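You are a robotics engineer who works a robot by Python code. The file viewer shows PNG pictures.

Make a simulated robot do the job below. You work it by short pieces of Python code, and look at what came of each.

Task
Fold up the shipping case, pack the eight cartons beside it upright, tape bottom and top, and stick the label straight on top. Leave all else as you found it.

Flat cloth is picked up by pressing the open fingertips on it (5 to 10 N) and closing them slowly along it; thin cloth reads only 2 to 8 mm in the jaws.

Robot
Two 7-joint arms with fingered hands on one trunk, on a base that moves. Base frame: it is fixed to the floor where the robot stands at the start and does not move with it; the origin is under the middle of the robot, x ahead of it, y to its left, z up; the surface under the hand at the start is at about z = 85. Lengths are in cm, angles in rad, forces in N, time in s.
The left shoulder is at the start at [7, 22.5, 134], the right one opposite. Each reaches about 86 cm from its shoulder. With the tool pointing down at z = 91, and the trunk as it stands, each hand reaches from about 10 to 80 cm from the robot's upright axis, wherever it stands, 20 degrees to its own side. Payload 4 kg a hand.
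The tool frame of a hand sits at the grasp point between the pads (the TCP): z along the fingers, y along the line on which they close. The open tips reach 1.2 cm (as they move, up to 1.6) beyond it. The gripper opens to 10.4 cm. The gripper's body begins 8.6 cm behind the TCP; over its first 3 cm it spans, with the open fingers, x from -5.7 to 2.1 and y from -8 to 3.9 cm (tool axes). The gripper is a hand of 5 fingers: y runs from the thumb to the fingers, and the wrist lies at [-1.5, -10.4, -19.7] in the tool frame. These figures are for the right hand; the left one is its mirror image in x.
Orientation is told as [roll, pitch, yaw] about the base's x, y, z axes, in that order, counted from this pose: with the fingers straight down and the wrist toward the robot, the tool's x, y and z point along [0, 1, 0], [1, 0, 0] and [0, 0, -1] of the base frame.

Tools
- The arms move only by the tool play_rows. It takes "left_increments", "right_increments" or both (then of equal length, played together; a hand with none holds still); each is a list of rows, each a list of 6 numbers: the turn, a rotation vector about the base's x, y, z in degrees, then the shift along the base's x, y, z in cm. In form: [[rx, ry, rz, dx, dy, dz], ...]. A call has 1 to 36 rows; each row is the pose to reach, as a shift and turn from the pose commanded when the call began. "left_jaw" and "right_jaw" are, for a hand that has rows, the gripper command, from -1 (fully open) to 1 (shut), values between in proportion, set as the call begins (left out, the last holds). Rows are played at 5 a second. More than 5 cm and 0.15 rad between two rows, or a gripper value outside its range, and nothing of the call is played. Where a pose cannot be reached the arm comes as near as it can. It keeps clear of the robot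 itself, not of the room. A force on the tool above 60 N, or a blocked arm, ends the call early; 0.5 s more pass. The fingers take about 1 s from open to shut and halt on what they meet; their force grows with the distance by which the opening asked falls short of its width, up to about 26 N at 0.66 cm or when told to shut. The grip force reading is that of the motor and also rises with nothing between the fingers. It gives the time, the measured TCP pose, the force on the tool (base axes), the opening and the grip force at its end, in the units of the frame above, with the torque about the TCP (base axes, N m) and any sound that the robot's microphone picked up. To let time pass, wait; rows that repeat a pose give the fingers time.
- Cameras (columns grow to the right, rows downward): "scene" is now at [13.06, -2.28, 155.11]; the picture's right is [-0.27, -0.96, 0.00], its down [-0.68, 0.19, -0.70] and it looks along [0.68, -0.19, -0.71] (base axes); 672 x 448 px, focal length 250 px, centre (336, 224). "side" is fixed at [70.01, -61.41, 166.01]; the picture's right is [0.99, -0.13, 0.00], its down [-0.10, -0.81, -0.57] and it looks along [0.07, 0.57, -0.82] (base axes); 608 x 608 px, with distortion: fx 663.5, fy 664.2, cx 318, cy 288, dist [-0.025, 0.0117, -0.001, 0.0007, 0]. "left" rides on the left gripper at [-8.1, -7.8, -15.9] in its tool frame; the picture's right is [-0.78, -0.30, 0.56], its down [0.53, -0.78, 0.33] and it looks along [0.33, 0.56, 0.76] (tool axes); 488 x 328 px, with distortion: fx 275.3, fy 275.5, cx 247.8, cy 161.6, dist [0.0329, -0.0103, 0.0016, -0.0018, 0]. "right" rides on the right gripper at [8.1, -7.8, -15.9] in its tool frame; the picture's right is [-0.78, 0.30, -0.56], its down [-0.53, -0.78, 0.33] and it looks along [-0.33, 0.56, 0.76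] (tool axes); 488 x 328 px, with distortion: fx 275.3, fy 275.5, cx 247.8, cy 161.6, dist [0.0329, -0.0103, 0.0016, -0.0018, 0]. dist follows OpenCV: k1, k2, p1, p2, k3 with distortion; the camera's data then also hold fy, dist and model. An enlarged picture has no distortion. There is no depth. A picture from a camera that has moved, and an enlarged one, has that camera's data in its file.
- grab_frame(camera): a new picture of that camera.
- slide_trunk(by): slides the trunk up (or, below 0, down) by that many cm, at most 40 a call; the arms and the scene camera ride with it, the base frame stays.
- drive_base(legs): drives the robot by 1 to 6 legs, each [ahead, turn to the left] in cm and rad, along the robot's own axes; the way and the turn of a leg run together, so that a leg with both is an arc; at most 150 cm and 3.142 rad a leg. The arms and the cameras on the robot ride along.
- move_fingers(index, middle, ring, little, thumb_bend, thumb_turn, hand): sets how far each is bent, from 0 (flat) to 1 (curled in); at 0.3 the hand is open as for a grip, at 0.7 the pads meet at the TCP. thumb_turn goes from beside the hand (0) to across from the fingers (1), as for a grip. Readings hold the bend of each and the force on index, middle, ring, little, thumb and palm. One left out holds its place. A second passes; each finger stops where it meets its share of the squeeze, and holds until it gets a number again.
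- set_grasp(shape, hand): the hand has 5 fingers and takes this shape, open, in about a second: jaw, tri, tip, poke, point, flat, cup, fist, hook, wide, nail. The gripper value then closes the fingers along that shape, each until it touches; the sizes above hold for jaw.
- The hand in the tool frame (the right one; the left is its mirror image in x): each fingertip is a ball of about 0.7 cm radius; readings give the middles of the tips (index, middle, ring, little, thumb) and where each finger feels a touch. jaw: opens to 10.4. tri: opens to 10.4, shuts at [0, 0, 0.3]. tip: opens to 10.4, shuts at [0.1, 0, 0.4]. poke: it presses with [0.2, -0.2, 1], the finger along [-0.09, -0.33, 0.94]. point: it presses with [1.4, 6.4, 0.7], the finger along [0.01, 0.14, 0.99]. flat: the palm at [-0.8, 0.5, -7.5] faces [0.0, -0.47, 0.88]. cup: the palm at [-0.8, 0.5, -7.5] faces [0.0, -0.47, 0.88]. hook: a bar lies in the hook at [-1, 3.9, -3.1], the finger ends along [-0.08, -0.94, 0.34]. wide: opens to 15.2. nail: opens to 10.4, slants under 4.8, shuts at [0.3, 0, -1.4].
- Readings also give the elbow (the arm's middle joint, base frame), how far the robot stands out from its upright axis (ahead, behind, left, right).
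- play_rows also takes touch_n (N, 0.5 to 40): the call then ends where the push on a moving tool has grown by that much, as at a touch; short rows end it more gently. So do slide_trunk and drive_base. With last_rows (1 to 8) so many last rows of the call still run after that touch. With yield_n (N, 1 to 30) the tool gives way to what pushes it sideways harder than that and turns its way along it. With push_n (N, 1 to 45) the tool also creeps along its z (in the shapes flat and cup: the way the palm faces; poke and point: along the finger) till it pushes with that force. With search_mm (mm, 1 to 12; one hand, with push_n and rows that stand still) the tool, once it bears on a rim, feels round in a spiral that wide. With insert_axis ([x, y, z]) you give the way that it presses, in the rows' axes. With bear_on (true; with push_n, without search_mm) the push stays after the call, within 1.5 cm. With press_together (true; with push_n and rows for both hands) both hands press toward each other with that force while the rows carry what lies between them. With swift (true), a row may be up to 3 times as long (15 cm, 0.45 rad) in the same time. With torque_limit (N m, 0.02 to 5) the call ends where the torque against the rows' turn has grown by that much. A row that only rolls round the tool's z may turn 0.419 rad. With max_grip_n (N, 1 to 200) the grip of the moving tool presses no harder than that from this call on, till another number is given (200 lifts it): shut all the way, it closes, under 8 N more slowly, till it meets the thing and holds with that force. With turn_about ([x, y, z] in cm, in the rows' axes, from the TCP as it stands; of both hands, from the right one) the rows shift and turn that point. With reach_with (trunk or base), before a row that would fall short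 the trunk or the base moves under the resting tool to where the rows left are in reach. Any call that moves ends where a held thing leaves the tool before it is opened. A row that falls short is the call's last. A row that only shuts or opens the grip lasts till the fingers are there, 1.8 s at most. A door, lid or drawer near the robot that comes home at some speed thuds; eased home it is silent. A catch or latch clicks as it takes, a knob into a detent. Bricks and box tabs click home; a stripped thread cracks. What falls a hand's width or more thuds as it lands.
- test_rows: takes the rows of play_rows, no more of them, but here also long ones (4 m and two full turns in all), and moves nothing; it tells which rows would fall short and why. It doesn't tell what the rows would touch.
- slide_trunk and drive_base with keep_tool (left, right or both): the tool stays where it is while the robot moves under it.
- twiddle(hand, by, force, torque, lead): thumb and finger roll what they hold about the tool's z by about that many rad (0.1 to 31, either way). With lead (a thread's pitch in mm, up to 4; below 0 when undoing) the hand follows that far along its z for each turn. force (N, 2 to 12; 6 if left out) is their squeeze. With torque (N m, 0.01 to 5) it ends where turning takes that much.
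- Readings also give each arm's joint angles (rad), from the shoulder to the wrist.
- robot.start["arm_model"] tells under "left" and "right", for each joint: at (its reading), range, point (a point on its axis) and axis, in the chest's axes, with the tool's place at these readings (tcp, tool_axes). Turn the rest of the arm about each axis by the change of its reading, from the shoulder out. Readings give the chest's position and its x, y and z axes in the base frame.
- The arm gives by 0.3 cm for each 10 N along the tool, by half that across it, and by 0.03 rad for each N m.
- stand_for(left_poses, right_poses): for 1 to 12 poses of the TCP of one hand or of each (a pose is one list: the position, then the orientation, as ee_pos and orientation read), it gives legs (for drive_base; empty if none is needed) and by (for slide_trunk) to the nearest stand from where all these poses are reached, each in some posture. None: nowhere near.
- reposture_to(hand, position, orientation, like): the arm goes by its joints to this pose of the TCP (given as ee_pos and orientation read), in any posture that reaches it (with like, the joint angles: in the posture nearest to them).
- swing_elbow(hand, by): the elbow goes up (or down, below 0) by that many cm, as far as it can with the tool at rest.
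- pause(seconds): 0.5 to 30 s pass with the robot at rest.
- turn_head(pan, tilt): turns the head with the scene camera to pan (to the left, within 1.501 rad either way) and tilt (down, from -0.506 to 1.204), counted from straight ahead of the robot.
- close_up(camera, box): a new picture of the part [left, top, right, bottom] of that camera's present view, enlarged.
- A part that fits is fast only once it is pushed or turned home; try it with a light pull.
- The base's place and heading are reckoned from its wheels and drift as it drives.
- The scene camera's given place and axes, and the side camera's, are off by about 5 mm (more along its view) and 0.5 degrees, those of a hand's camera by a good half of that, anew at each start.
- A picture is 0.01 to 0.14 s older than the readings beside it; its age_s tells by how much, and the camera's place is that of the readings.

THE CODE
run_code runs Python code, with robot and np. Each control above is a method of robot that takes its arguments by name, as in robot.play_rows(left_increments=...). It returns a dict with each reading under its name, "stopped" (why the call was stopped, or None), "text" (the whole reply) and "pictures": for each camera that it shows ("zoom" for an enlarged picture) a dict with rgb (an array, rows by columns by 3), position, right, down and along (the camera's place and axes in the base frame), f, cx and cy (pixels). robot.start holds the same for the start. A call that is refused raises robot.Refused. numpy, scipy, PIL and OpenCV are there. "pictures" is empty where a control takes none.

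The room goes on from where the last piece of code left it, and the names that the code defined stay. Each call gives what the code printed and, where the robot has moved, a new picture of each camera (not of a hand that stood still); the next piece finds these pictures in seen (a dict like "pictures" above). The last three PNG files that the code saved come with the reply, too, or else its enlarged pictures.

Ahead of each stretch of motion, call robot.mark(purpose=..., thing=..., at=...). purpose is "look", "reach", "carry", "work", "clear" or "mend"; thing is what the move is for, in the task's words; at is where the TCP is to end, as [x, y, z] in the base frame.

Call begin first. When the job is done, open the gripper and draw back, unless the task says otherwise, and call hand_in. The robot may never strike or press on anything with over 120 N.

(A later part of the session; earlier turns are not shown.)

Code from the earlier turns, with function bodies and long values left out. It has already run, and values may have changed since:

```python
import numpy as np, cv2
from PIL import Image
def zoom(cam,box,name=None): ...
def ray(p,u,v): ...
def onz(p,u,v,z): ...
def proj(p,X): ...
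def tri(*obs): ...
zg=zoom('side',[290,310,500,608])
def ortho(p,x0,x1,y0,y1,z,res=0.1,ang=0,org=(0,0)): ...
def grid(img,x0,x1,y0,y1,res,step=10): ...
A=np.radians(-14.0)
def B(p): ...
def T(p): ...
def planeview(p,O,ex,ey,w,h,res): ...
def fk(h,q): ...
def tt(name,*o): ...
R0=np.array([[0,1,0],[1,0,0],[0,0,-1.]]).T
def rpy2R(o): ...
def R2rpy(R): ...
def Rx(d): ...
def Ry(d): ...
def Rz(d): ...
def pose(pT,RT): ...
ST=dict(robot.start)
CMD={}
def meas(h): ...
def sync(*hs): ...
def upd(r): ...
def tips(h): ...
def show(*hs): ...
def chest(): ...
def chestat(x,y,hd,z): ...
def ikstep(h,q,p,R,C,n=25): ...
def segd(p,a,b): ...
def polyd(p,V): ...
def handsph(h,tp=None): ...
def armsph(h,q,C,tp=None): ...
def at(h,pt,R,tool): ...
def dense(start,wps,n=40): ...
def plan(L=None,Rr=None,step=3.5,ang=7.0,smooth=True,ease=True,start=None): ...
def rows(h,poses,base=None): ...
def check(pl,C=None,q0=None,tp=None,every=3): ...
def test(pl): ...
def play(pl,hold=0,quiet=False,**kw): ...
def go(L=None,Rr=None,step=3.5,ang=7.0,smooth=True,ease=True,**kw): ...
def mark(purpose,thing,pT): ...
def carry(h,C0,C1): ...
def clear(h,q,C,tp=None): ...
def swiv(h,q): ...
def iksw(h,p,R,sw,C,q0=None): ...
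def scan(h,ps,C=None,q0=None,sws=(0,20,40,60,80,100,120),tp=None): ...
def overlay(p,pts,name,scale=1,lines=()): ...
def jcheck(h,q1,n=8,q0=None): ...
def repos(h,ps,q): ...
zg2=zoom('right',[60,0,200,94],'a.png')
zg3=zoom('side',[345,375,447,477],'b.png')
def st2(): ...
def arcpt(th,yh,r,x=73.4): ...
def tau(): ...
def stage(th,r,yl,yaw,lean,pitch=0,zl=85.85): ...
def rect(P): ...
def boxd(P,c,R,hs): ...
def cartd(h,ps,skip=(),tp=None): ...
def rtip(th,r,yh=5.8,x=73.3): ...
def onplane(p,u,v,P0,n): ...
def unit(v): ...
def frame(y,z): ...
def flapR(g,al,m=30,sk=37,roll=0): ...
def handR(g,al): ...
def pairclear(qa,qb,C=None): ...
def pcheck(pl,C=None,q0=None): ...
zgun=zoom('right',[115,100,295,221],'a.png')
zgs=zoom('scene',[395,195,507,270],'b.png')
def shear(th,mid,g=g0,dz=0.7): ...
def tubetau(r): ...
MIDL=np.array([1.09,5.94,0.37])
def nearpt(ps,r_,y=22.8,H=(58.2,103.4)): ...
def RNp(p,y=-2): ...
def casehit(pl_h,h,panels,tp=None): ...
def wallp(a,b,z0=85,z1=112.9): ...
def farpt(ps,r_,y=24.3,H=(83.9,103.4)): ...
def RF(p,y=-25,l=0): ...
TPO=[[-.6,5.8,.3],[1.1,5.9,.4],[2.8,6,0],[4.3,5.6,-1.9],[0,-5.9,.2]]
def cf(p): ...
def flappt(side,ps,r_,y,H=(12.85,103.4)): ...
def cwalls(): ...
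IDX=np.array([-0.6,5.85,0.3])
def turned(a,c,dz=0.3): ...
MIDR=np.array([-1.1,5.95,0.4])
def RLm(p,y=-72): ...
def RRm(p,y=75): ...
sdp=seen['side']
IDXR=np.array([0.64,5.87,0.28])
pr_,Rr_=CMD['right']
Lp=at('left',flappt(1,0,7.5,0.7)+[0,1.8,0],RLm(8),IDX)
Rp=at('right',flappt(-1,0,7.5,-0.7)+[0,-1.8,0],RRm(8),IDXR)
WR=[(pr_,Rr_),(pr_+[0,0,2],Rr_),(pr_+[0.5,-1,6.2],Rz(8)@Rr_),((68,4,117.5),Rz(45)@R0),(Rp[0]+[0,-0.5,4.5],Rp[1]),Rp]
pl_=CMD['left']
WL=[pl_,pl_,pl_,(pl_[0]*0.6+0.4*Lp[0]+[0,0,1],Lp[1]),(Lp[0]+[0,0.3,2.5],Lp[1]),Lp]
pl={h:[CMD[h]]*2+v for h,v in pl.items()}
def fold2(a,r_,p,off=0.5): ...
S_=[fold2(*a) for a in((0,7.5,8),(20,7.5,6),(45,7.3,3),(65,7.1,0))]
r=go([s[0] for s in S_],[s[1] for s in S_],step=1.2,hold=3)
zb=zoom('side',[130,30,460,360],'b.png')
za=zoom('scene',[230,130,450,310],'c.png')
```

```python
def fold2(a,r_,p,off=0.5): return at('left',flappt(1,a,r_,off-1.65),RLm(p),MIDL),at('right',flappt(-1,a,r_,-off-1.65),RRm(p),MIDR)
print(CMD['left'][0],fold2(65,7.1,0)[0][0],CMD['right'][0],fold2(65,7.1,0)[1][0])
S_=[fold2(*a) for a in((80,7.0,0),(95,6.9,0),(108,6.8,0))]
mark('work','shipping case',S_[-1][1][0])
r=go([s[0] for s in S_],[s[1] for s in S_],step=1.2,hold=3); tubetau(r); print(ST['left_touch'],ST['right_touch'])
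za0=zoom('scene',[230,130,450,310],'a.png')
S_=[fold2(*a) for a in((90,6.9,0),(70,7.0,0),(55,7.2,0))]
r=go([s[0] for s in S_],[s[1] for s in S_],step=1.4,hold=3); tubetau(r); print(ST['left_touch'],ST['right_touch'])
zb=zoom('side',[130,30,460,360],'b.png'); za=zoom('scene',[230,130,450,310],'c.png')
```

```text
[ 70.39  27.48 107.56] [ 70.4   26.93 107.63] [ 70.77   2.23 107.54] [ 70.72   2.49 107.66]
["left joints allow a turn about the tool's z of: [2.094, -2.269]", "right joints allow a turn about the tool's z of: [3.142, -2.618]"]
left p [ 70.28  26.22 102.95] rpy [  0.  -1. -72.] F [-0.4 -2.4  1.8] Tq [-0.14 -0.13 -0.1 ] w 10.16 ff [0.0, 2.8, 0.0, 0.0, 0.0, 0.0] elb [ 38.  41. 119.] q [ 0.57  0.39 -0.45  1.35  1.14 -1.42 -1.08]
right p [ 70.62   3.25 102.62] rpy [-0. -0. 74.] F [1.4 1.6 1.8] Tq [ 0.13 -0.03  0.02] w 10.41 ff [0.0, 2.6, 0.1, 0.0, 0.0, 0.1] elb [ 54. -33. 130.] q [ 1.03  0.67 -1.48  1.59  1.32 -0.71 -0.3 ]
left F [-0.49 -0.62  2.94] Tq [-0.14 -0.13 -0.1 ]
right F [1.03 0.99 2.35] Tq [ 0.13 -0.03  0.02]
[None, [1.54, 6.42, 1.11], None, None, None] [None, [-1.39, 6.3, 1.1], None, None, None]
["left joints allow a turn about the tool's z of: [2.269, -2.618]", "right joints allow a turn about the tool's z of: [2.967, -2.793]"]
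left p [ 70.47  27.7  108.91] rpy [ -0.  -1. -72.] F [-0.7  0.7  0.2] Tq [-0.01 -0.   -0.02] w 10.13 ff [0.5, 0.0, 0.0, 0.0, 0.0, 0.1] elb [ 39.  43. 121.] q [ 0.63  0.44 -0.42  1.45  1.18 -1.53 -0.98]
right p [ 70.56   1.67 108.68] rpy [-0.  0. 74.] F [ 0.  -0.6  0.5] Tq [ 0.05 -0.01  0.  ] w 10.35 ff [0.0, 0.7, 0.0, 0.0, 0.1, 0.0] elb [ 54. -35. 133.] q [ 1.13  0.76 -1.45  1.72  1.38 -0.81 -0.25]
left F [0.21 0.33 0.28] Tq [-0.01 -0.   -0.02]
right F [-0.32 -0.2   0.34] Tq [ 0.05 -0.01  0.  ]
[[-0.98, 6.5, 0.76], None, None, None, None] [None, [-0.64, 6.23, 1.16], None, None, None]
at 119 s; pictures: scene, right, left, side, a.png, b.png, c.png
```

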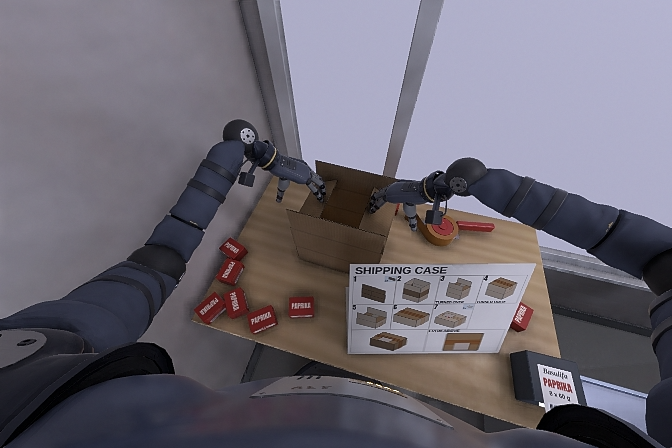

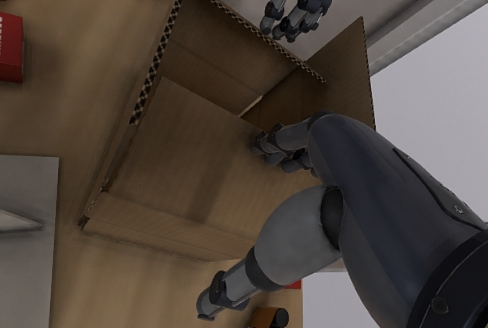

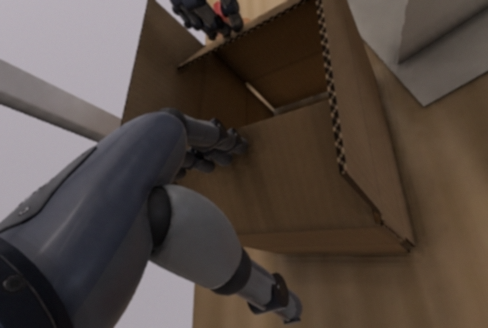

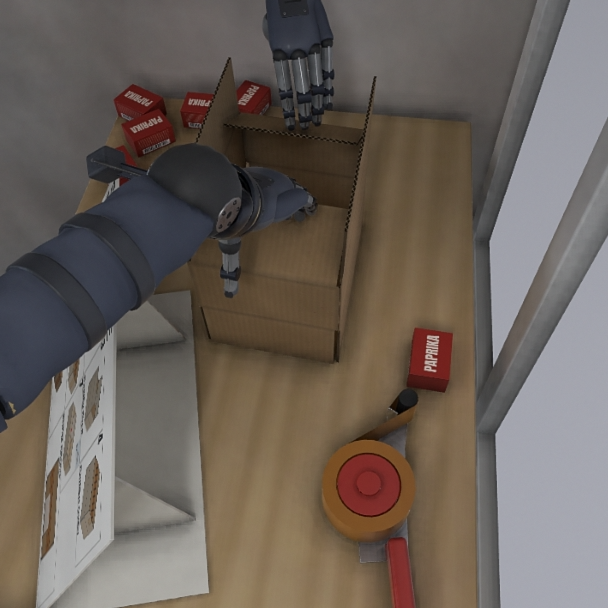

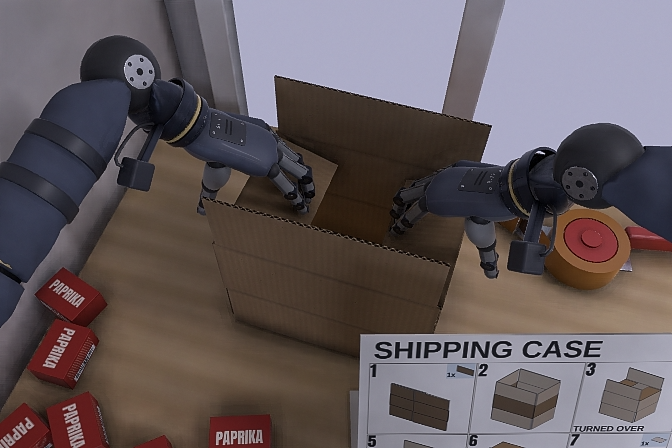

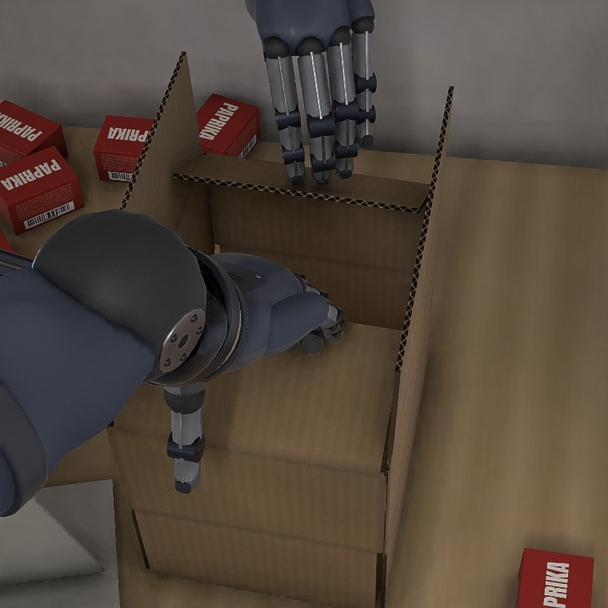

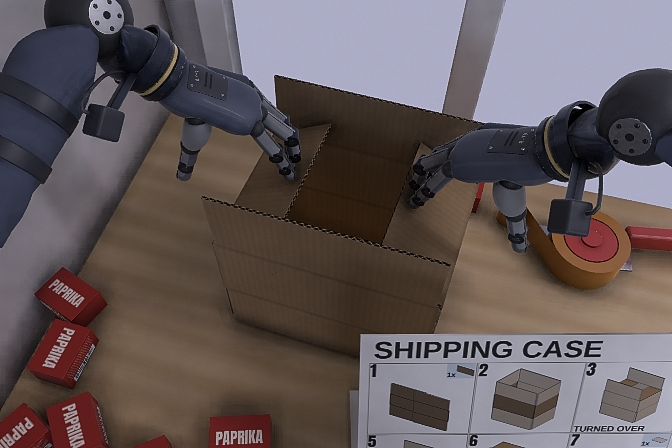

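```python
t1=tt('left minor far tip',(za,331,123),(zb,420,210)); print(np.degrees(np.arccos((t1[2]-0.4-103.4)/8.8)))
FLt=tt('far major left top',(za,274,76),(zb,451,87)); NLt=tt('near major left top',(za,202,197),(zb,184,52))
print('right root',tt('r',(za,437,308),(seen['right'],106,186)))
sdp=seen['side']; print('feet',T(onz(sdp,209,338,85.3)),T(onz(sdp,337,362,85.3)),T(onz(za,232,314,85.3)),T(onz(seen['left'],412,251,85.3)))
print(tips('left')[:4],tips('right')[:4])
S_=[fold2(*a) for a in((80,6.9,0),(105,6.6,0),(125,6.2,2),(145,5.8,4),(160,5.7,6))]
pl=plan([s[0] for s in S_],[s[1] for s in S_],step=1.5); _=check(pl,every=5); test(pl)
w=cwalls(); casehit(pl['left'],'left',[w[0],w[2]],tp=TPO); casehit(pl['right'],'right',[w[0],w[2]],tp=np.array(TPO)*[-1,1,1])
```

```text
left minor far tip [ 80.58  19.27 109.05] [0.14, 0.14]
53.37844985636151
far major left top [ 81.84  26.5  113.6 ] [0.11, 0.11]
near major left top [ 63.17  28.06 113.64] [0.09, 0.09]
r [ 62.21   2.76 104.29] [0.03, 0.03]
right root [ 62.21   2.76 104.29]
feet [61.93  3.03 85.3 ] [80.25  1.34 85.3 ] [64.18 29.05 85.3 ] [63.31 28.67 85.3 ]
[[ 71.76  21.92 108.69]
 [ 73.36  22.43 108.5 ]
 [ 74.95  22.81 108.94]
 [ 76.24  23.71 110.75]] [[ 71.58   7.48 108.37]
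 [ 73.18   7.06 108.31]
 [ 74.71   6.73 108.66]
 [ 76.19   6.02 110.55]]
l 0 [ 70.  27. 108.] err 0.0 0.0 sign 21.5(27) wall 6.0(7) elb [ 39.  42. 120.] [ 0.6  0.4 -0.4  1.4  1.2 -1.5 -1. ]
l 5 [ 70.  27. 101.] err 0.0 0.0 sign 21.6(18) wall 7.3(7) elb [ 38.  41. 119.] [ 0.6  0.4 -0.5  1.3  1.1 -1.4 -1.1]
l 8 [71. 30. 99.] err 0.0 0.0 sign 23.1(18) wall 6.9(7) elb [ 39.  42. 120.] [ 0.6  0.4 -0.5  1.2  1.1 -1.4 -1.1]
r 0 [ 71.   2. 108.] err 0.0 0.0 sign 10.2(18) wall 45.2(27) elb [ 54. -35. 133.] [ 1.1  0.7 -1.5  1.7  1.4 -0.8 -0.3]
r 5 [ 71.   2. 101.] err 0.0 0.0 sign 4.4(18) wall 45.2(27) elb [ 54. -33. 130.] [ 1.   0.7 -1.5  1.6  1.3 -0.7 -0.3]
r 8 [71. -1. 99.] err 0.0 0.0 sign 3.0(18) wall 48.1(27) elb [ 54. -34. 130.] [ 1.   0.7 -1.5  1.5  1.3 -0.7 -0.4]
TEST: every row is in reach
to case [(3.9, 12), (3.4, 8), (3.2, 8), (3.2, 8), (3.2, 8), (3.6, 8), (3.3, 0), (3.4, 0), (3.5, 0)]
to case [(2.6, 12), (2.6, 12), (2.6, 12), (2.6, 7), (2.6, 7), (2.5, 7), (2.5, 7), (2.4, 7), (2.4, 7)]
at 119 s; pictures: scene, side
```

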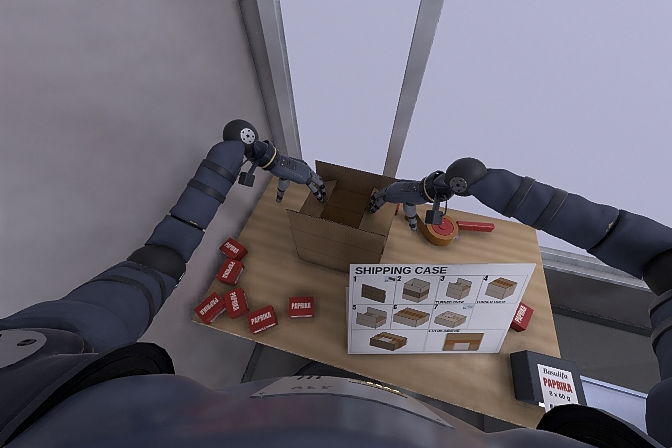

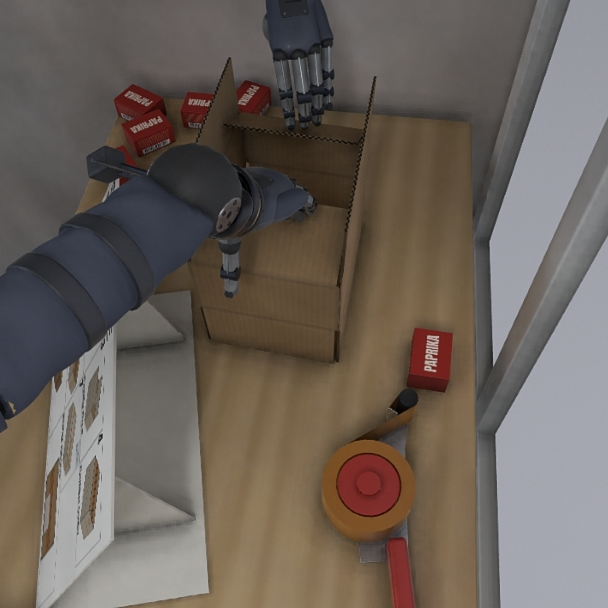

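```python
CC=np.array([71.8,15.0,0]); CG=86.5
S_=[fold2(*a) for a in((80,6.9,0),(105,6.6,0),(125,6.2,2),(142,5.8,4),(155,5.7,6))]
mark('work','shipping case',S_[-1][1][0])
r=go([s[0] for s in S_],[s[1] for s in S_],step=1.0,hold=4,touch_n=12); tubetau(r); print(ST['left_touch'],ST['right_touch']); print(tips('left')[1],tips('right')[1])
zb=zoom('side',[130,30,460,360],'b.png'); za=zoom('scene',[230,130,450,310],'c.png')
```

```text
["left joints allow a turn about the tool's z of: [1.222, -2.443]", "right joints allow a turn about the tool's z of: [2.269, -2.443]"]
left p [70.72 29.67 99.67] rpy [  0.   5. -72.] F [ 0.2 -3.2  1.8] Tq [-0.08 -0.16 -0.21] w 10.2 ff [0.0, 0.1, 3.1, 1.6, 0.1, 0.1] elb [ 39.  42. 120.] q [ 0.61  0.41 -0.5   1.23  1.09 -1.41 -1.15]
right p [70.68  0.19 99.65] rpy [-0.  6. 75.] F [1.5 2.5 0.7] Tq [ 0.07 -0.02  0.07] w 10.36 ff [0.1, 2.0, 0.6, 0.0, 0.0, 0.1] elb [ 54. -33. 130.] q [ 1.03  0.67 -1.53  1.54  1.33 -0.75 -0.34]
left F [-0.58 -3.8   2.82] Tq [-0.08 -0.16 -0.21]
right F [0.14 2.94 0.42] Tq [ 0.07 -0.02  0.07]
[None, None, [3.01, 5.6, 0.31], [4.67, 3.83, -3.98], None] [None, [-1.15, 5.34, 0.76], [-2.82, 5.41, 0.4], None, None]
[73.56 24.46 98.65] [73.27  5.48 98.7 ]
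at 125 s; pictures: scene, right, left, side, b.png, c.png
```

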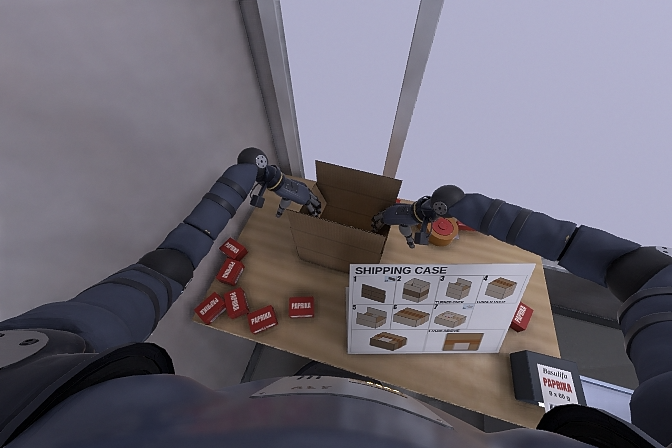

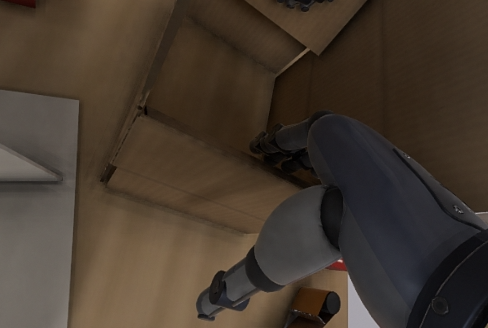

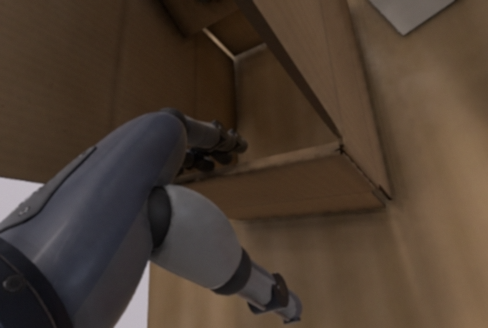

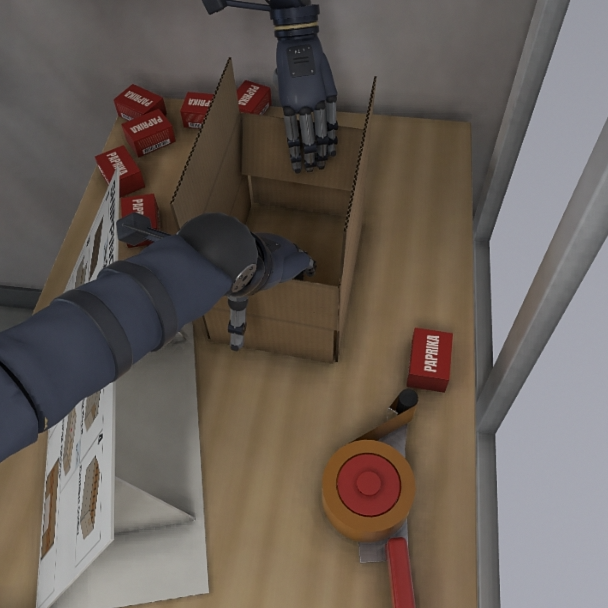

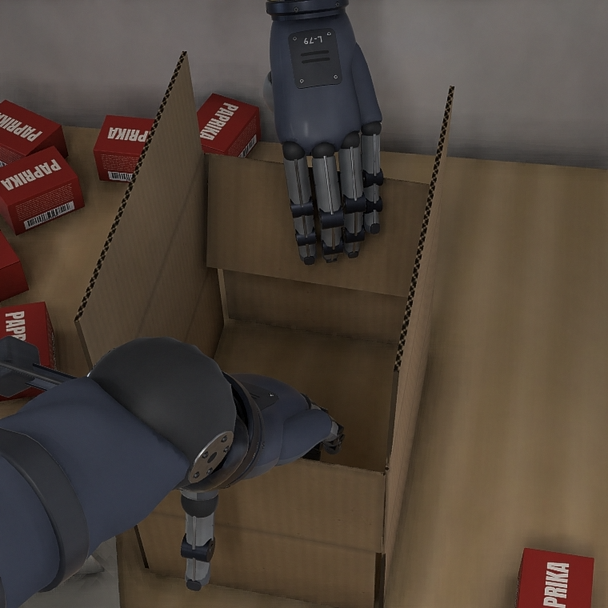

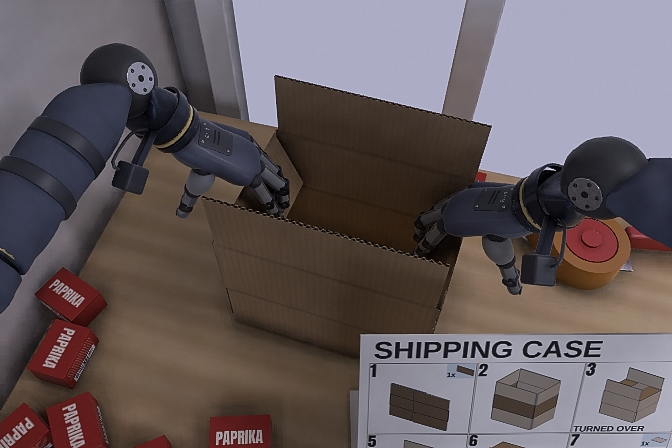

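```python
S_=[fold2(*a) for a in((140,5.8,4),(120,6.2,2),(100,6.5,0),(80,6.8,0),(62,7.0,0))]
mark('clear','shipping case',S_[-1][1][0])
r=go([s[0] for s in S_],[s[1] for s in S_],step=1.5,hold=2); tubetau(r); print(ST['left_touch'],ST['right_touch'])
zb=zoom('side',[130,30,460,360],'b.png'); za=zoom('scene',[230,130,450,310],'c.png')
```

```text
["left joints allow a turn about the tool's z of: [2.269, -2.793]", "right joints allow a turn about the tool's z of: [2.967, -2.793]"]
left p [ 70.42  27.44 108.05] rpy [  0.  -0. -72.] F [-0.1  0.9 -0.1] Tq [0.02 0.01 0.  ] w 10.2 ff [0.0, 0.0, 0.0, 0.0, 0.1, 0.0] elb [ 39.  42. 120.] q [ 0.62  0.44 -0.43  1.44  1.18 -1.51 -0.99]
right p [ 70.92   2.34 107.89] rpy [ 0. -0. 75.] F [ 0.9 -0.7 -0.6] Tq [-0.01 -0.02  0.02] w 10.4 ff [0.0, 0.0, 0.1, 0.0, 0.1, 0.0] elb [ 54. -35. 132.] q [ 1.11  0.73 -1.44  1.69  1.37 -0.8  -0.27]
left F [ 0.21  0.35 -0.04] Tq [0.02 0.01 0.  ]
right F [-0.08 -0.13  0.13] Tq [-0.01 -0.02  0.02]
[None, None, [3.01, 5.6, 0.31], [4.67, 3.83, -3.98], None] [None, [-1.15, 5.34, 0.76], [-2.82, 5.41, 0.4], None, None]
at 127 s; pictures: scene, right, left, side, b.png, c.png
```

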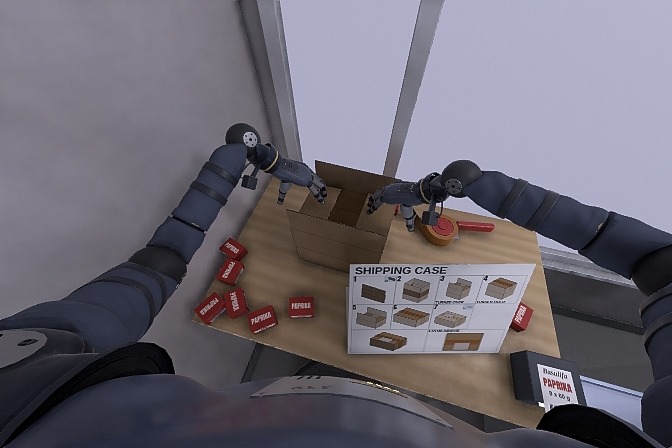

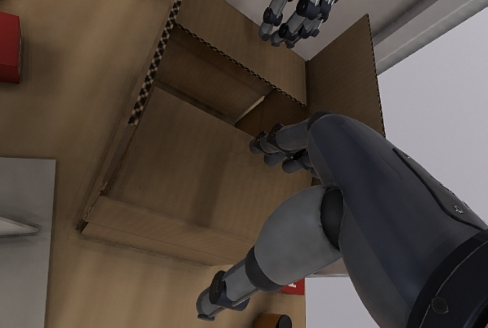

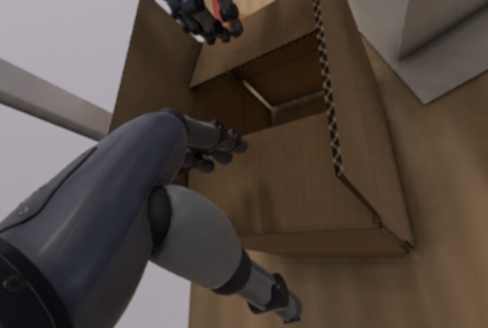

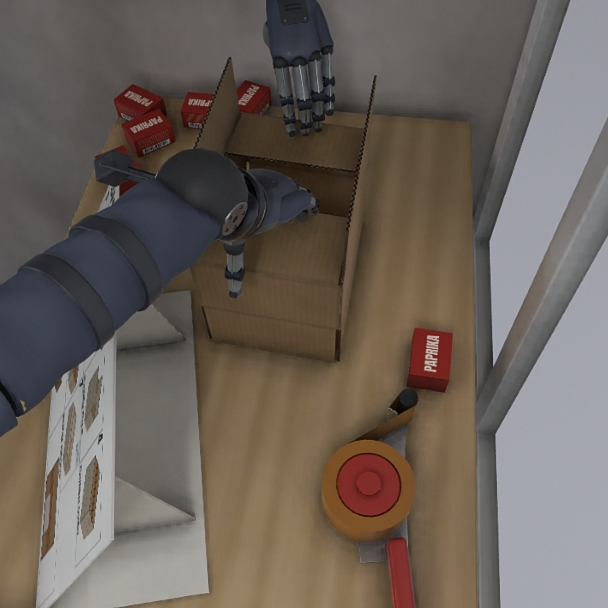

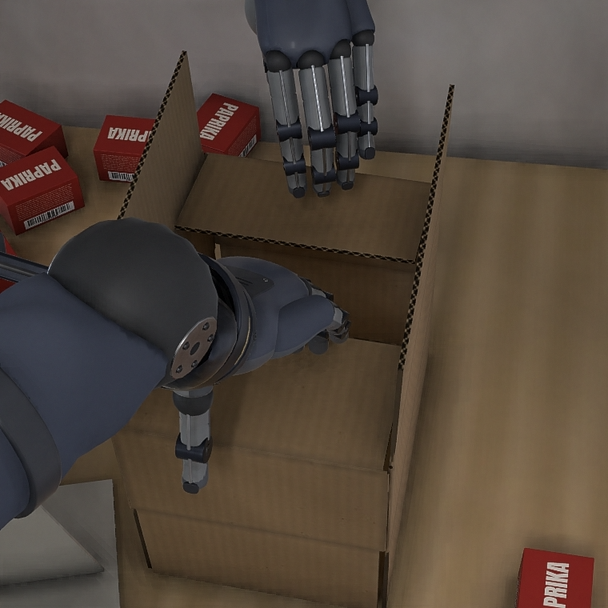

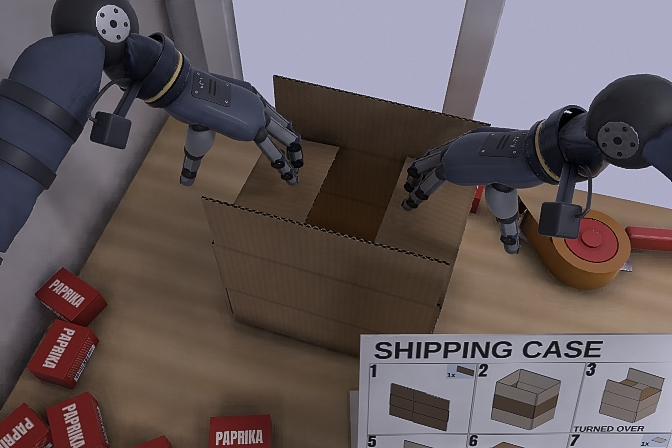

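```python
pf=seen['left'];pr=seen['right']
t1=tt('left minor far tip',(za,338,146),(zb,414,262),(pr,306,106)); t2=tt('right minor far tip',(za,406,156),(zb,394,345),(pf,191,86))
t3=tt('left minor near tip',(zb,177,227),(pr,175,25))
for t in (t1,t2): print(np.degrees(np.arccos((t[2]-0.4-103.4)/8.8)))
```

```text
left minor far tip [ 80.47  18.36 105.03] [0.4, 0.16, 0.25]
right minor far tip [ 80.04   9.89 105.95] [0.56, 0.35, 0.31]
left minor near tip [ 63.48  19.12 105.3 ] [0.21, 0.21]
81.93615407492737
75.8609556712384
at 127 s; pictures: none, as the robot has not moved
```

```python
def fold3(a,r_,p,yl,yr): return at('left',flappt(1,a,r_,-1.0),RLm(p,yl),MIDL),at('right',flappt(-1,a,r_,-1.6),RRm(p,yr),MIDR)
S_=[fold3(*a) for a in((85,6.8,2,-76,77),(110,6.5,5,-81,80),(132,6.1,9,-86,83),(150,5.8,13,-90,85),(166,5.8,16,-91,86))]
pl=plan([s[0] for s in S_],[s[1] for s in S_],step=1.1); _=check(pl,every=6); test(pl)
mark('work','shipping case',S_[-1][1][0])
r=play(pl,hold=5,touch_n=12); tubetau(r); print(ST['left_touch'],ST['right_touch']); print(tips('left')[:3],tips('right')[:3])
S_=[fold3(*a) for a in((150,5.8,13,-90,85),(130,6.1,9,-86,83),(105,6.5,5,-81,80),(80,6.8,2,-76,77),(62,7.0,0,-73,75))]
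mark('clear','shipping case',S_[-1][1][0])
r=go([s[0] for s in S_],[s[1] for s in S_],step=1.7,hold=1)
zb=zoom('side',[130,30,460,360],'b.png'); za=zoom('scene',[230,130,450,310],'c.png')
```

```text
l 0 [ 71.  27. 107.] err 0.0 0.0 sign 21.6(27) wall 6.1(7) elb [ 39.  42. 120.] [ 0.6  0.4 -0.4  1.4  1.2 -1.5 -1. ]
l 6 [ 72.  28. 102.] err 0.0 0.0 sign 22.3(24) wall 8.0(7) elb [ 42.  41. 121.] [ 0.7  0.4 -0.6  1.2  1.1 -1.5 -1.3]
l 10 [ 72.  31. 100.] err 0.0 0.0 sign 24.3(24) wall 8.2(7) elb [ 43.  40. 123.] [ 0.8  0.4 -0.7  1.   1.  -1.5 -1.4]
r 0 [ 71.   3. 107.] err 0.0 0.0 sign 9.7(18) wall 44.8(27) elb [ 54. -34. 132.] [ 1.1  0.7 -1.4  1.7  1.4 -0.8 -0.3]
r 6 [ 71.   2. 102.] err 0.0 0.0 sign 6.0(18) wall 45.5(27) elb [ 55. -31. 131.] [ 1.1  0.6 -1.5  1.5  1.4 -0.9 -0.5]
r 10 [ 71.  -1. 100.] err 0.0 0.0 sign 5.4(18) wall 48.7(30) elb [ 56. -30. 131.] [ 1.1  0.6 -1.6  1.4  1.4 -1.  -0.5]
TEST: every row is in reach
["left joints allow a turn about the tool's z of: [0.873, -2.793]", "right joints allow a turn about the tool's z of: [3.665, -1.571]"]
left p [72.32 31.13 99.99] rpy [  0.  16. -90.] F [ 0.9 -2.1  0.7] Tq [-0.13 -0.01  0.01] w 10.2 ff [0.1, 2.6, 0.1, 0.0, 0.1, 0.0] elb [ 43.  40. 123.] q [ 0.78  0.35 -0.66  1.05  1.04 -1.52 -1.4 ]
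right p [ 71.1   -0.97 100.04] rpy [-0. 16. 86.] F [-0.2  3.9  1. ] Tq [ 0.12 -0.    0.03] w 10.37 ff [0.8, 1.9, 0.0, 0.1, 0.0, 0.0] elb [ 56. -31. 131.] q [ 1.11  0.59 -1.56  1.44  1.4  -0.95 -0.53]
left F [ 0.22 -2.65  0.89] Tq [-0.13 -0.01  0.01]
right F [-0.35  2.5   0.97] Tq [ 0.12 -0.    0.03]
[None, [1.05, 5.59, 0.72], None, None, None] [[0.6, 5.28, 0.64], [-1.12, 5.41, 0.84], None, None, None]
[[71.74 25.51 98.05]
 [73.39 25.56 97.96]
 [75.1  25.34 98.38]] [[70.98  4.52 98.2 ]
 [72.61  4.53 98.11]
 [74.33  4.6  98.51]]
["left joints allow a turn about the tool's z of: [2.269, -2.793]", "right joints allow a turn about the tool's z of: [2.967, -2.793]"]
left p [ 70.58  27.41 108.02] rpy [  0.  -0. -73.] F [-0.3  0.4 -0.7] Tq [ 0.01 -0.04  0.04] w 10.2 ff [0.1, 0.0, 0.0, 0.1, 0.0, 0.1] elb [ 39.  43. 120.] q [ 0.64  0.43 -0.44  1.43  1.18 -1.52 -1.  ]
right p [ 70.34   2.27 107.89] rpy [ 0.  0. 74.] F [-0.1  0.5  0.6] Tq [ 0.02 -0.    0.  ] w 10.31 ff [0.0, 0.0, 0.1, 0.0, 0.0, 0.0] elb [ 54. -35. 132.] q [ 1.12  0.74 -1.45  1.71  1.36 -0.8  -0.24]
at 134 s; pictures: scene, right, side, b.png, c.png
```

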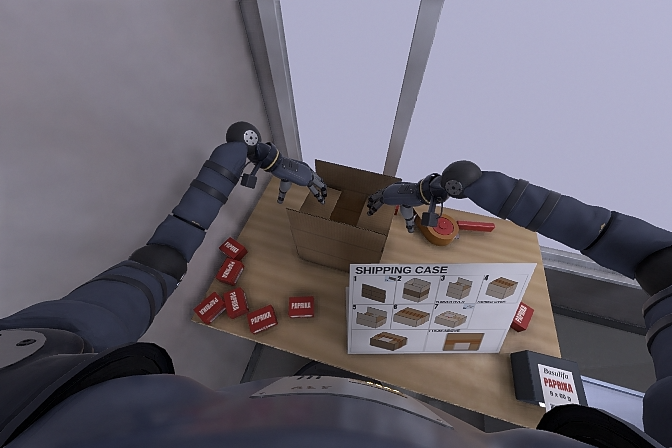

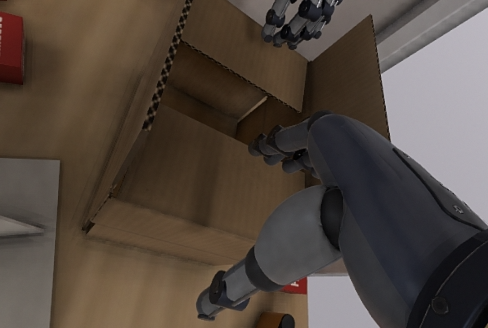

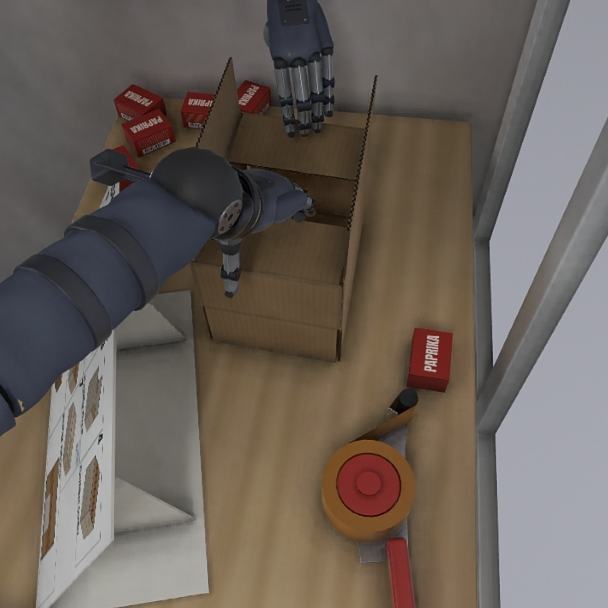

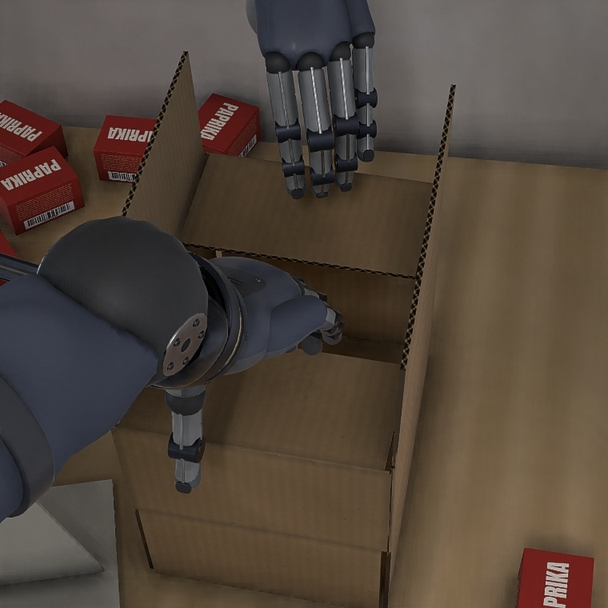

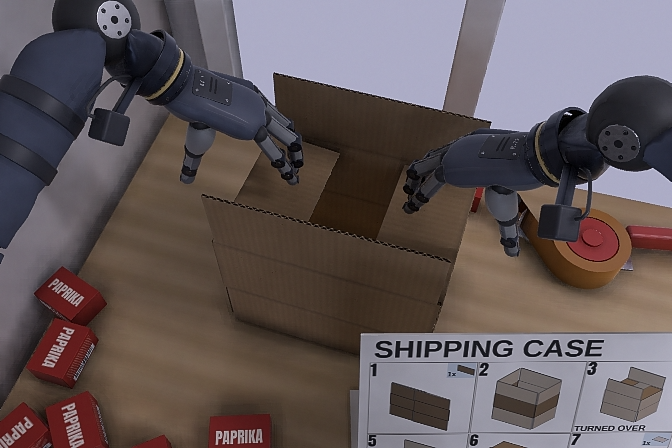

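```python
pr=seen['right']
t1=tt('left minor far tip',(za,340,153),(zb,415,278),(pr,302,112)); print('right minor',tt('r',(za,405,164),(zb,396,364)))
ro=tt('roller top',(zg2,115,152),(zg3,378,135),(zgs,96,90),(zgun,62,71))
bt=tt('blade tip top',(zg2,241,170),(zg3,262,193),(zgs,117,126),(zgun,81,112))
br=tt('blade root top',(zg2,213,118),(zg3,313,228),(zgs,131,113),(zgun,95,100))
hub=tt('hub top',(zg,250,350),(zgs,288,181),(zgun,222,169))
# rectified views at the levels of the roll's top and the handle's top
for nm,z in(('a',90.4),('b',89.6)):
    im=np.concatenate([grid(ortho(p,78,96,-40,0,z,0.04,A),78,96,-40,0,0.04,2) for p in (zg,zgs)],0); Image.fromarray(im).save(nm+'.png')
Image.fromarray(np.concatenate([grid(ortho(p,78,96,-40,0,z,0.04,A),78,96,-40,0,0.04,2) for p,z in ((zgun,89.6),(zg,85.3))],0)).save('c.png')
```

```text
left minor far tip [ 80.54  18.17 103.64] [0.28, 0.1, 0.23]
r [ 80.16   9.65 104.54] [0.36, 0.36]
right minor [ 80.16   9.65 104.54]
roller top [89.77 -5.54 90.84] [0.13, 0.1, 0.11, 0.1]
blade tip top [87.42 -7.07 90.74] [0.19, 0.11, 0.12, 0.05]
blade root top [88.52 -7.74 90.79] [0.21, 0.12, 0.17, 0.02]
hub top [ 85.75 -16.87  91.14] [0.17, 0.14, 0.19]
at 134 s; pictures: a.png, b.png, c.png
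```

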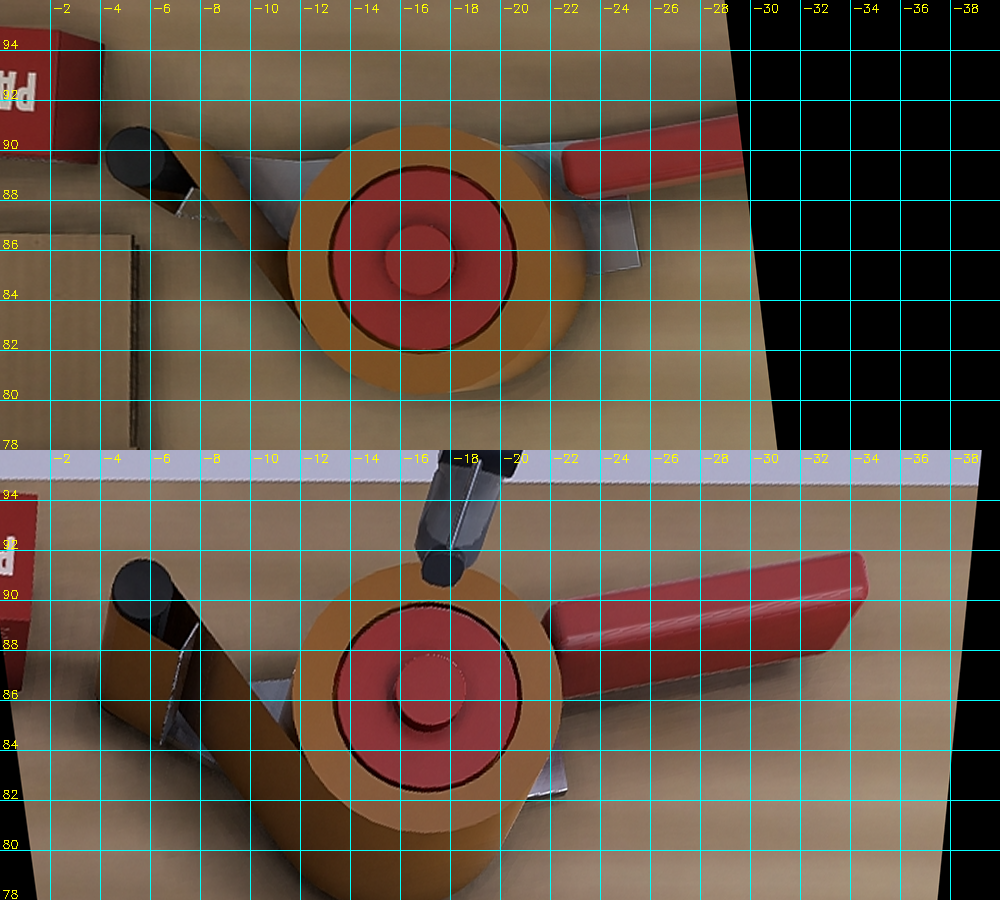

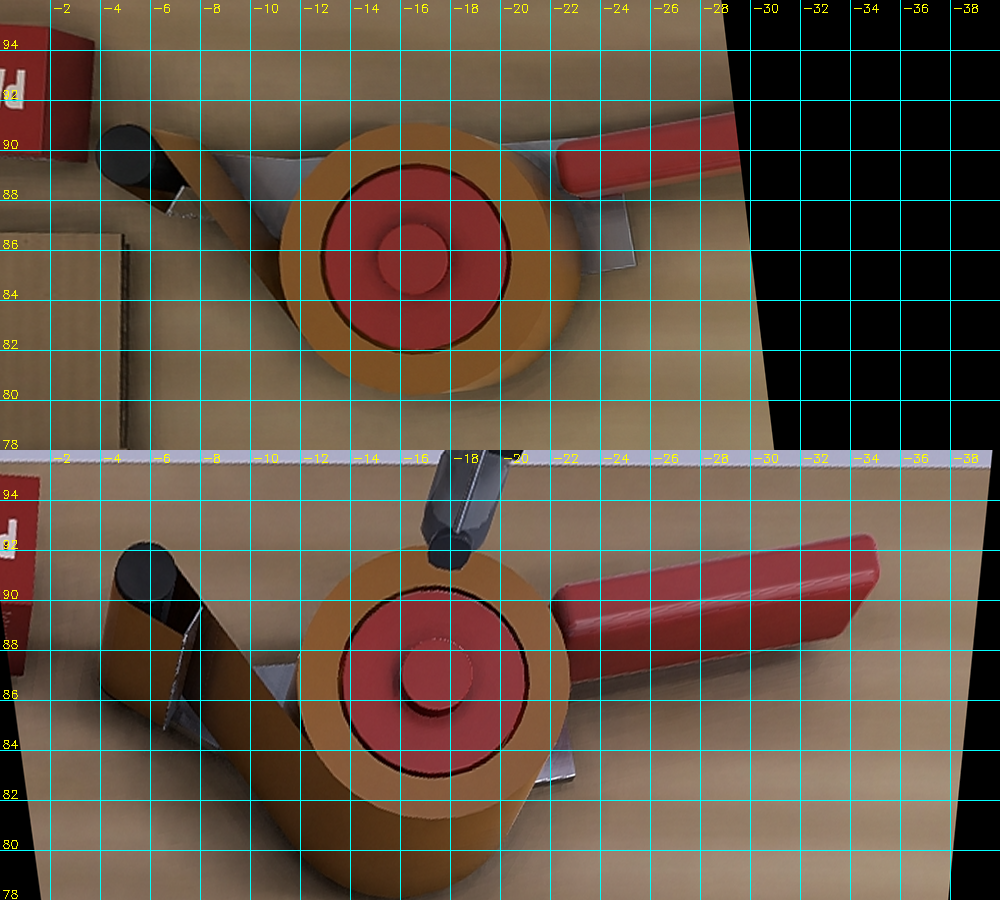

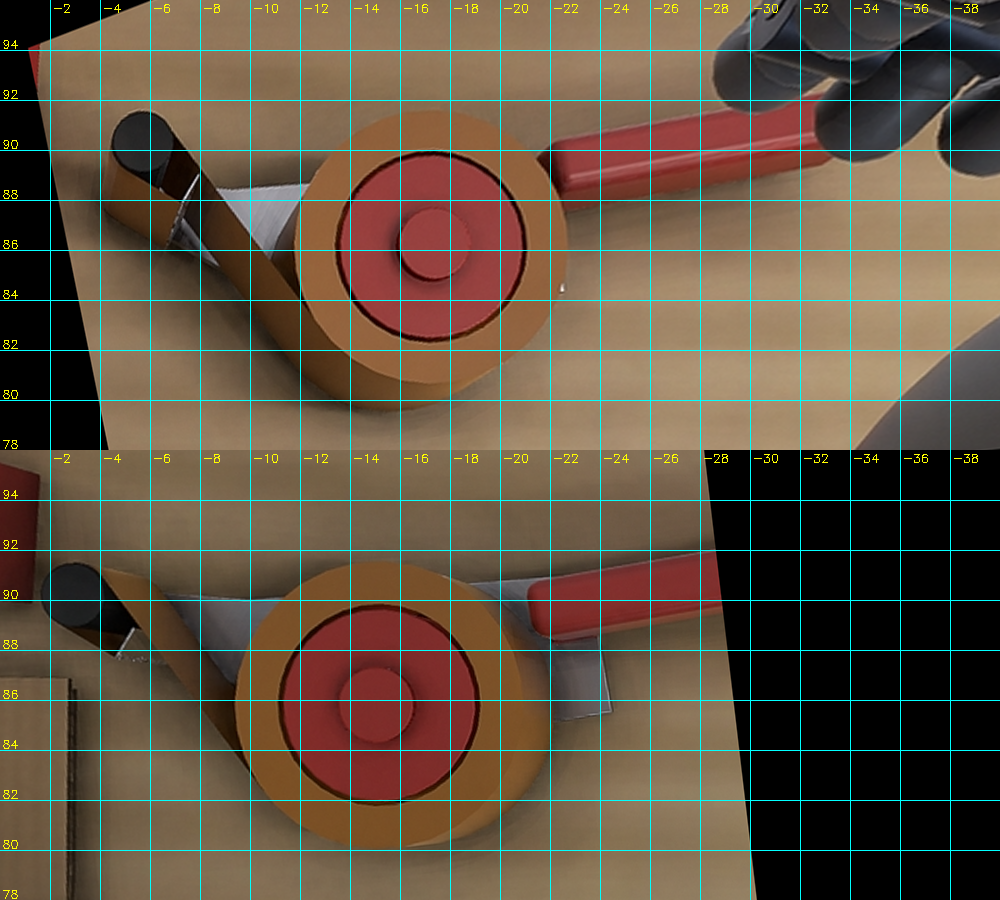

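```python
NLt=tt('near major left top',(za,202,195),(zb,186,52)); FLt=tt('far major left top',(za,273,74),(zb,453,86))
NRt=tt('near major right top',(za,450,261),(pr,149,128)); print(T(onz(zb,403,369,113.6)))
sdp=seen['side']; print('feet',T(onz(sdp,211,339,85.3)),T(onz(sdp,339,361,85.3)),T(onz(za,232,313,85.3)))
gl=np.degrees(np.arctan2(*(NLt-NRt)[1::-1])); ctr=(NLt+NRt)/2; print(gl,ctr)
GR=(np.array([ctr[0]+0.1,ctr[1]+0.9,109.4]),Rz(gl-90)@R0)
pr_,Rr_=CMD['right']; pl_,Rl_=CMD['left']
WR=[(pr_+[0,0,5],Rr_),((68.5,6,117.5),Rz(50)@R0),((63.8,14.5,117),Rz(6)@R0),(GR[0]+[0,0,4],GR[1]),GR]
Lw=at('left',(72,40.5,117.5),RLm(12,-38),IDX)
WL=[(pl_+[0,0.5,5],Rl_),((70,33,118),RLm(4,-62)),((69,39,118.5),RLm(9,-46)),Lw,Lw]
pl=plan(WL,WR,step=3.0); qq=check(pl,every=3); test(pl); pcheck(pl)
CC=np.array([72,15.1,0]); CG=gl; w=cwalls()
casehit(pl['right'],'right',[w[0],w[2]],tp=np.array(TPO)*[-1,.65,1]); casehit(pl['left'],'left',[w[0],w[2]],tp=TPO)
```

```text
near major left top [ 63.31  28.08 113.63] [0.09, 0.09]
far major left top [ 81.97  26.66 113.57] [0.11, 0.11]
near major right top [ 62.15   2.94 113.61] [0.09, 0.09]
[ 80.8    1.29 113.6 ]
feet [62.24  2.9  85.3 ] [80.51  1.52 85.3 ] [64.26 29.05 85.3 ]
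87.36050981409471 [ 62.73  15.51 113.62]
l 0 [ 70.  27. 110.] err 0.0 0.0 sign 21.4(27) wall 5.6(7) elb [ 39.  43. 121.] [ 0.7  0.4 -0.4  1.5  1.2 -1.6 -1. ]
l 3 [ 70.  30. 116.] err 0.0 0.0 sign 23.5(27) wall 3.7(7) elb [ 40.  45. 123.] [ 0.7  0.5 -0.4  1.5  1.2 -1.7 -0.8]
l 6 [ 70.  34. 118.] err 0.0 0.0 sign 27.0(27) wall 1.8(7) elb [ 40.  47. 124.] [ 0.7  0.6 -0.3  1.6  1.2 -1.7 -0.7]
l 9 [ 69.  36. 118.] err 0.0 0.0 sign 29.1(27) wall 0.9(7) elb [ 39.  48. 124.] [ 0.7  0.6 -0.3  1.6  1.1 -1.7 -0.6]
l 12 [ 69.  41. 119.] err 0.0 0.0 sign 33.3(27) wall -0.9(7) elb [ 37.  49. 125.] [ 0.7  0.7 -0.3  1.6  1.1 -1.7 -0.5]
l 15 [ 68.  44. 119.] err 0.0 0.0 sign 36.1(27) wall -2.0(7) elb [ 37.  50. 126.] [ 0.7  0.7 -0.3  1.6  1.1 -1.7 -0.5]
r 0 [ 70.   2. 110.] err 0.0 0.0 sign 10.7(26) wall 45.3(27) elb [ 54. -35. 133.] [ 1.1  0.7 -1.4  1.7  1.4 -0.8 -0.2]
r 3 [ 70.   4. 116.] err 0.0 0.0 sign 10.0(31) wall 44.3(27) elb [ 55. -35. 136.] [ 1.2  0.8 -1.4  1.9  1.2 -0.9  0.2]
r 6 [ 68.   7. 117.] err 0.0 0.0 sign 8.8(31) wall 41.6(27) elb [ 57. -31. 135.] [ 1.3  0.6 -1.4  2.   0.9 -1.2  0.8]
r 9 [ 65.  12. 117.] err 0.0 0.0 sign 7.3(31) wall 35.1(18) elb [ 59. -24. 134.] [ 1.2  0.4 -1.4  2.   0.7 -1.5  1.3]
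r 12 [ 63.  15. 116.] err 0.0 0.0 sign 7.4(31) wall 28.2(18) elb [ 59. -17. 132.] [ 1.2  0.2 -1.5  1.9  0.6 -1.8  1.6]
r 15 [ 63.  16. 109.] err 0.0 0.0 sign 7.9(31) wall 26.5(18) elb [ 57. -15. 128.] [ 1.1  0.1 -1.6  1.8  0.5 -1.8  1.8]
TEST: every row is in reach
arms apart [(12.1, 27, 27), (12.5, 27, 27), (13.1, 27, 27), (14.0, 27, 27), (14.7, 27, 27), (15.4, 27, 27), (15.6, 27, 27), (15.7, 27, 27), (15.7, 27, 27), (15.0, 18, 18), (12.9, 18, 18), (11.3, 18, 18), (11.3, 18, 18), (12.6, 18, 18), (13.6, 18, 18), (14.5, 18, 18)]
to case [(3.9, 12), (4.1, 12), (4.9, 12), (5.5, 13), (5.0, 13), (4.5, 13), (3.9, 13), (3.5, 13), (3.3, 13), (3.4, 13), (3.7, 13), (4.0, 13), (3.8, 9), (2.4, 9), (2.3, 12), (2.3, 12)]
to case [(4.0, 12), (4.3, 12), (5.0, 12), (5.9, 11), (6.5, 11), (6.9, 11), (7.2, 11), (7.6, 11), (8.0, 11), (8.6, 11), (9.4, 11), (10.3, 9), (11.8, 9), (14.1, 9), (14.2, 9), (14.2, 9)]
at 134 s; pictures: scene, side
```

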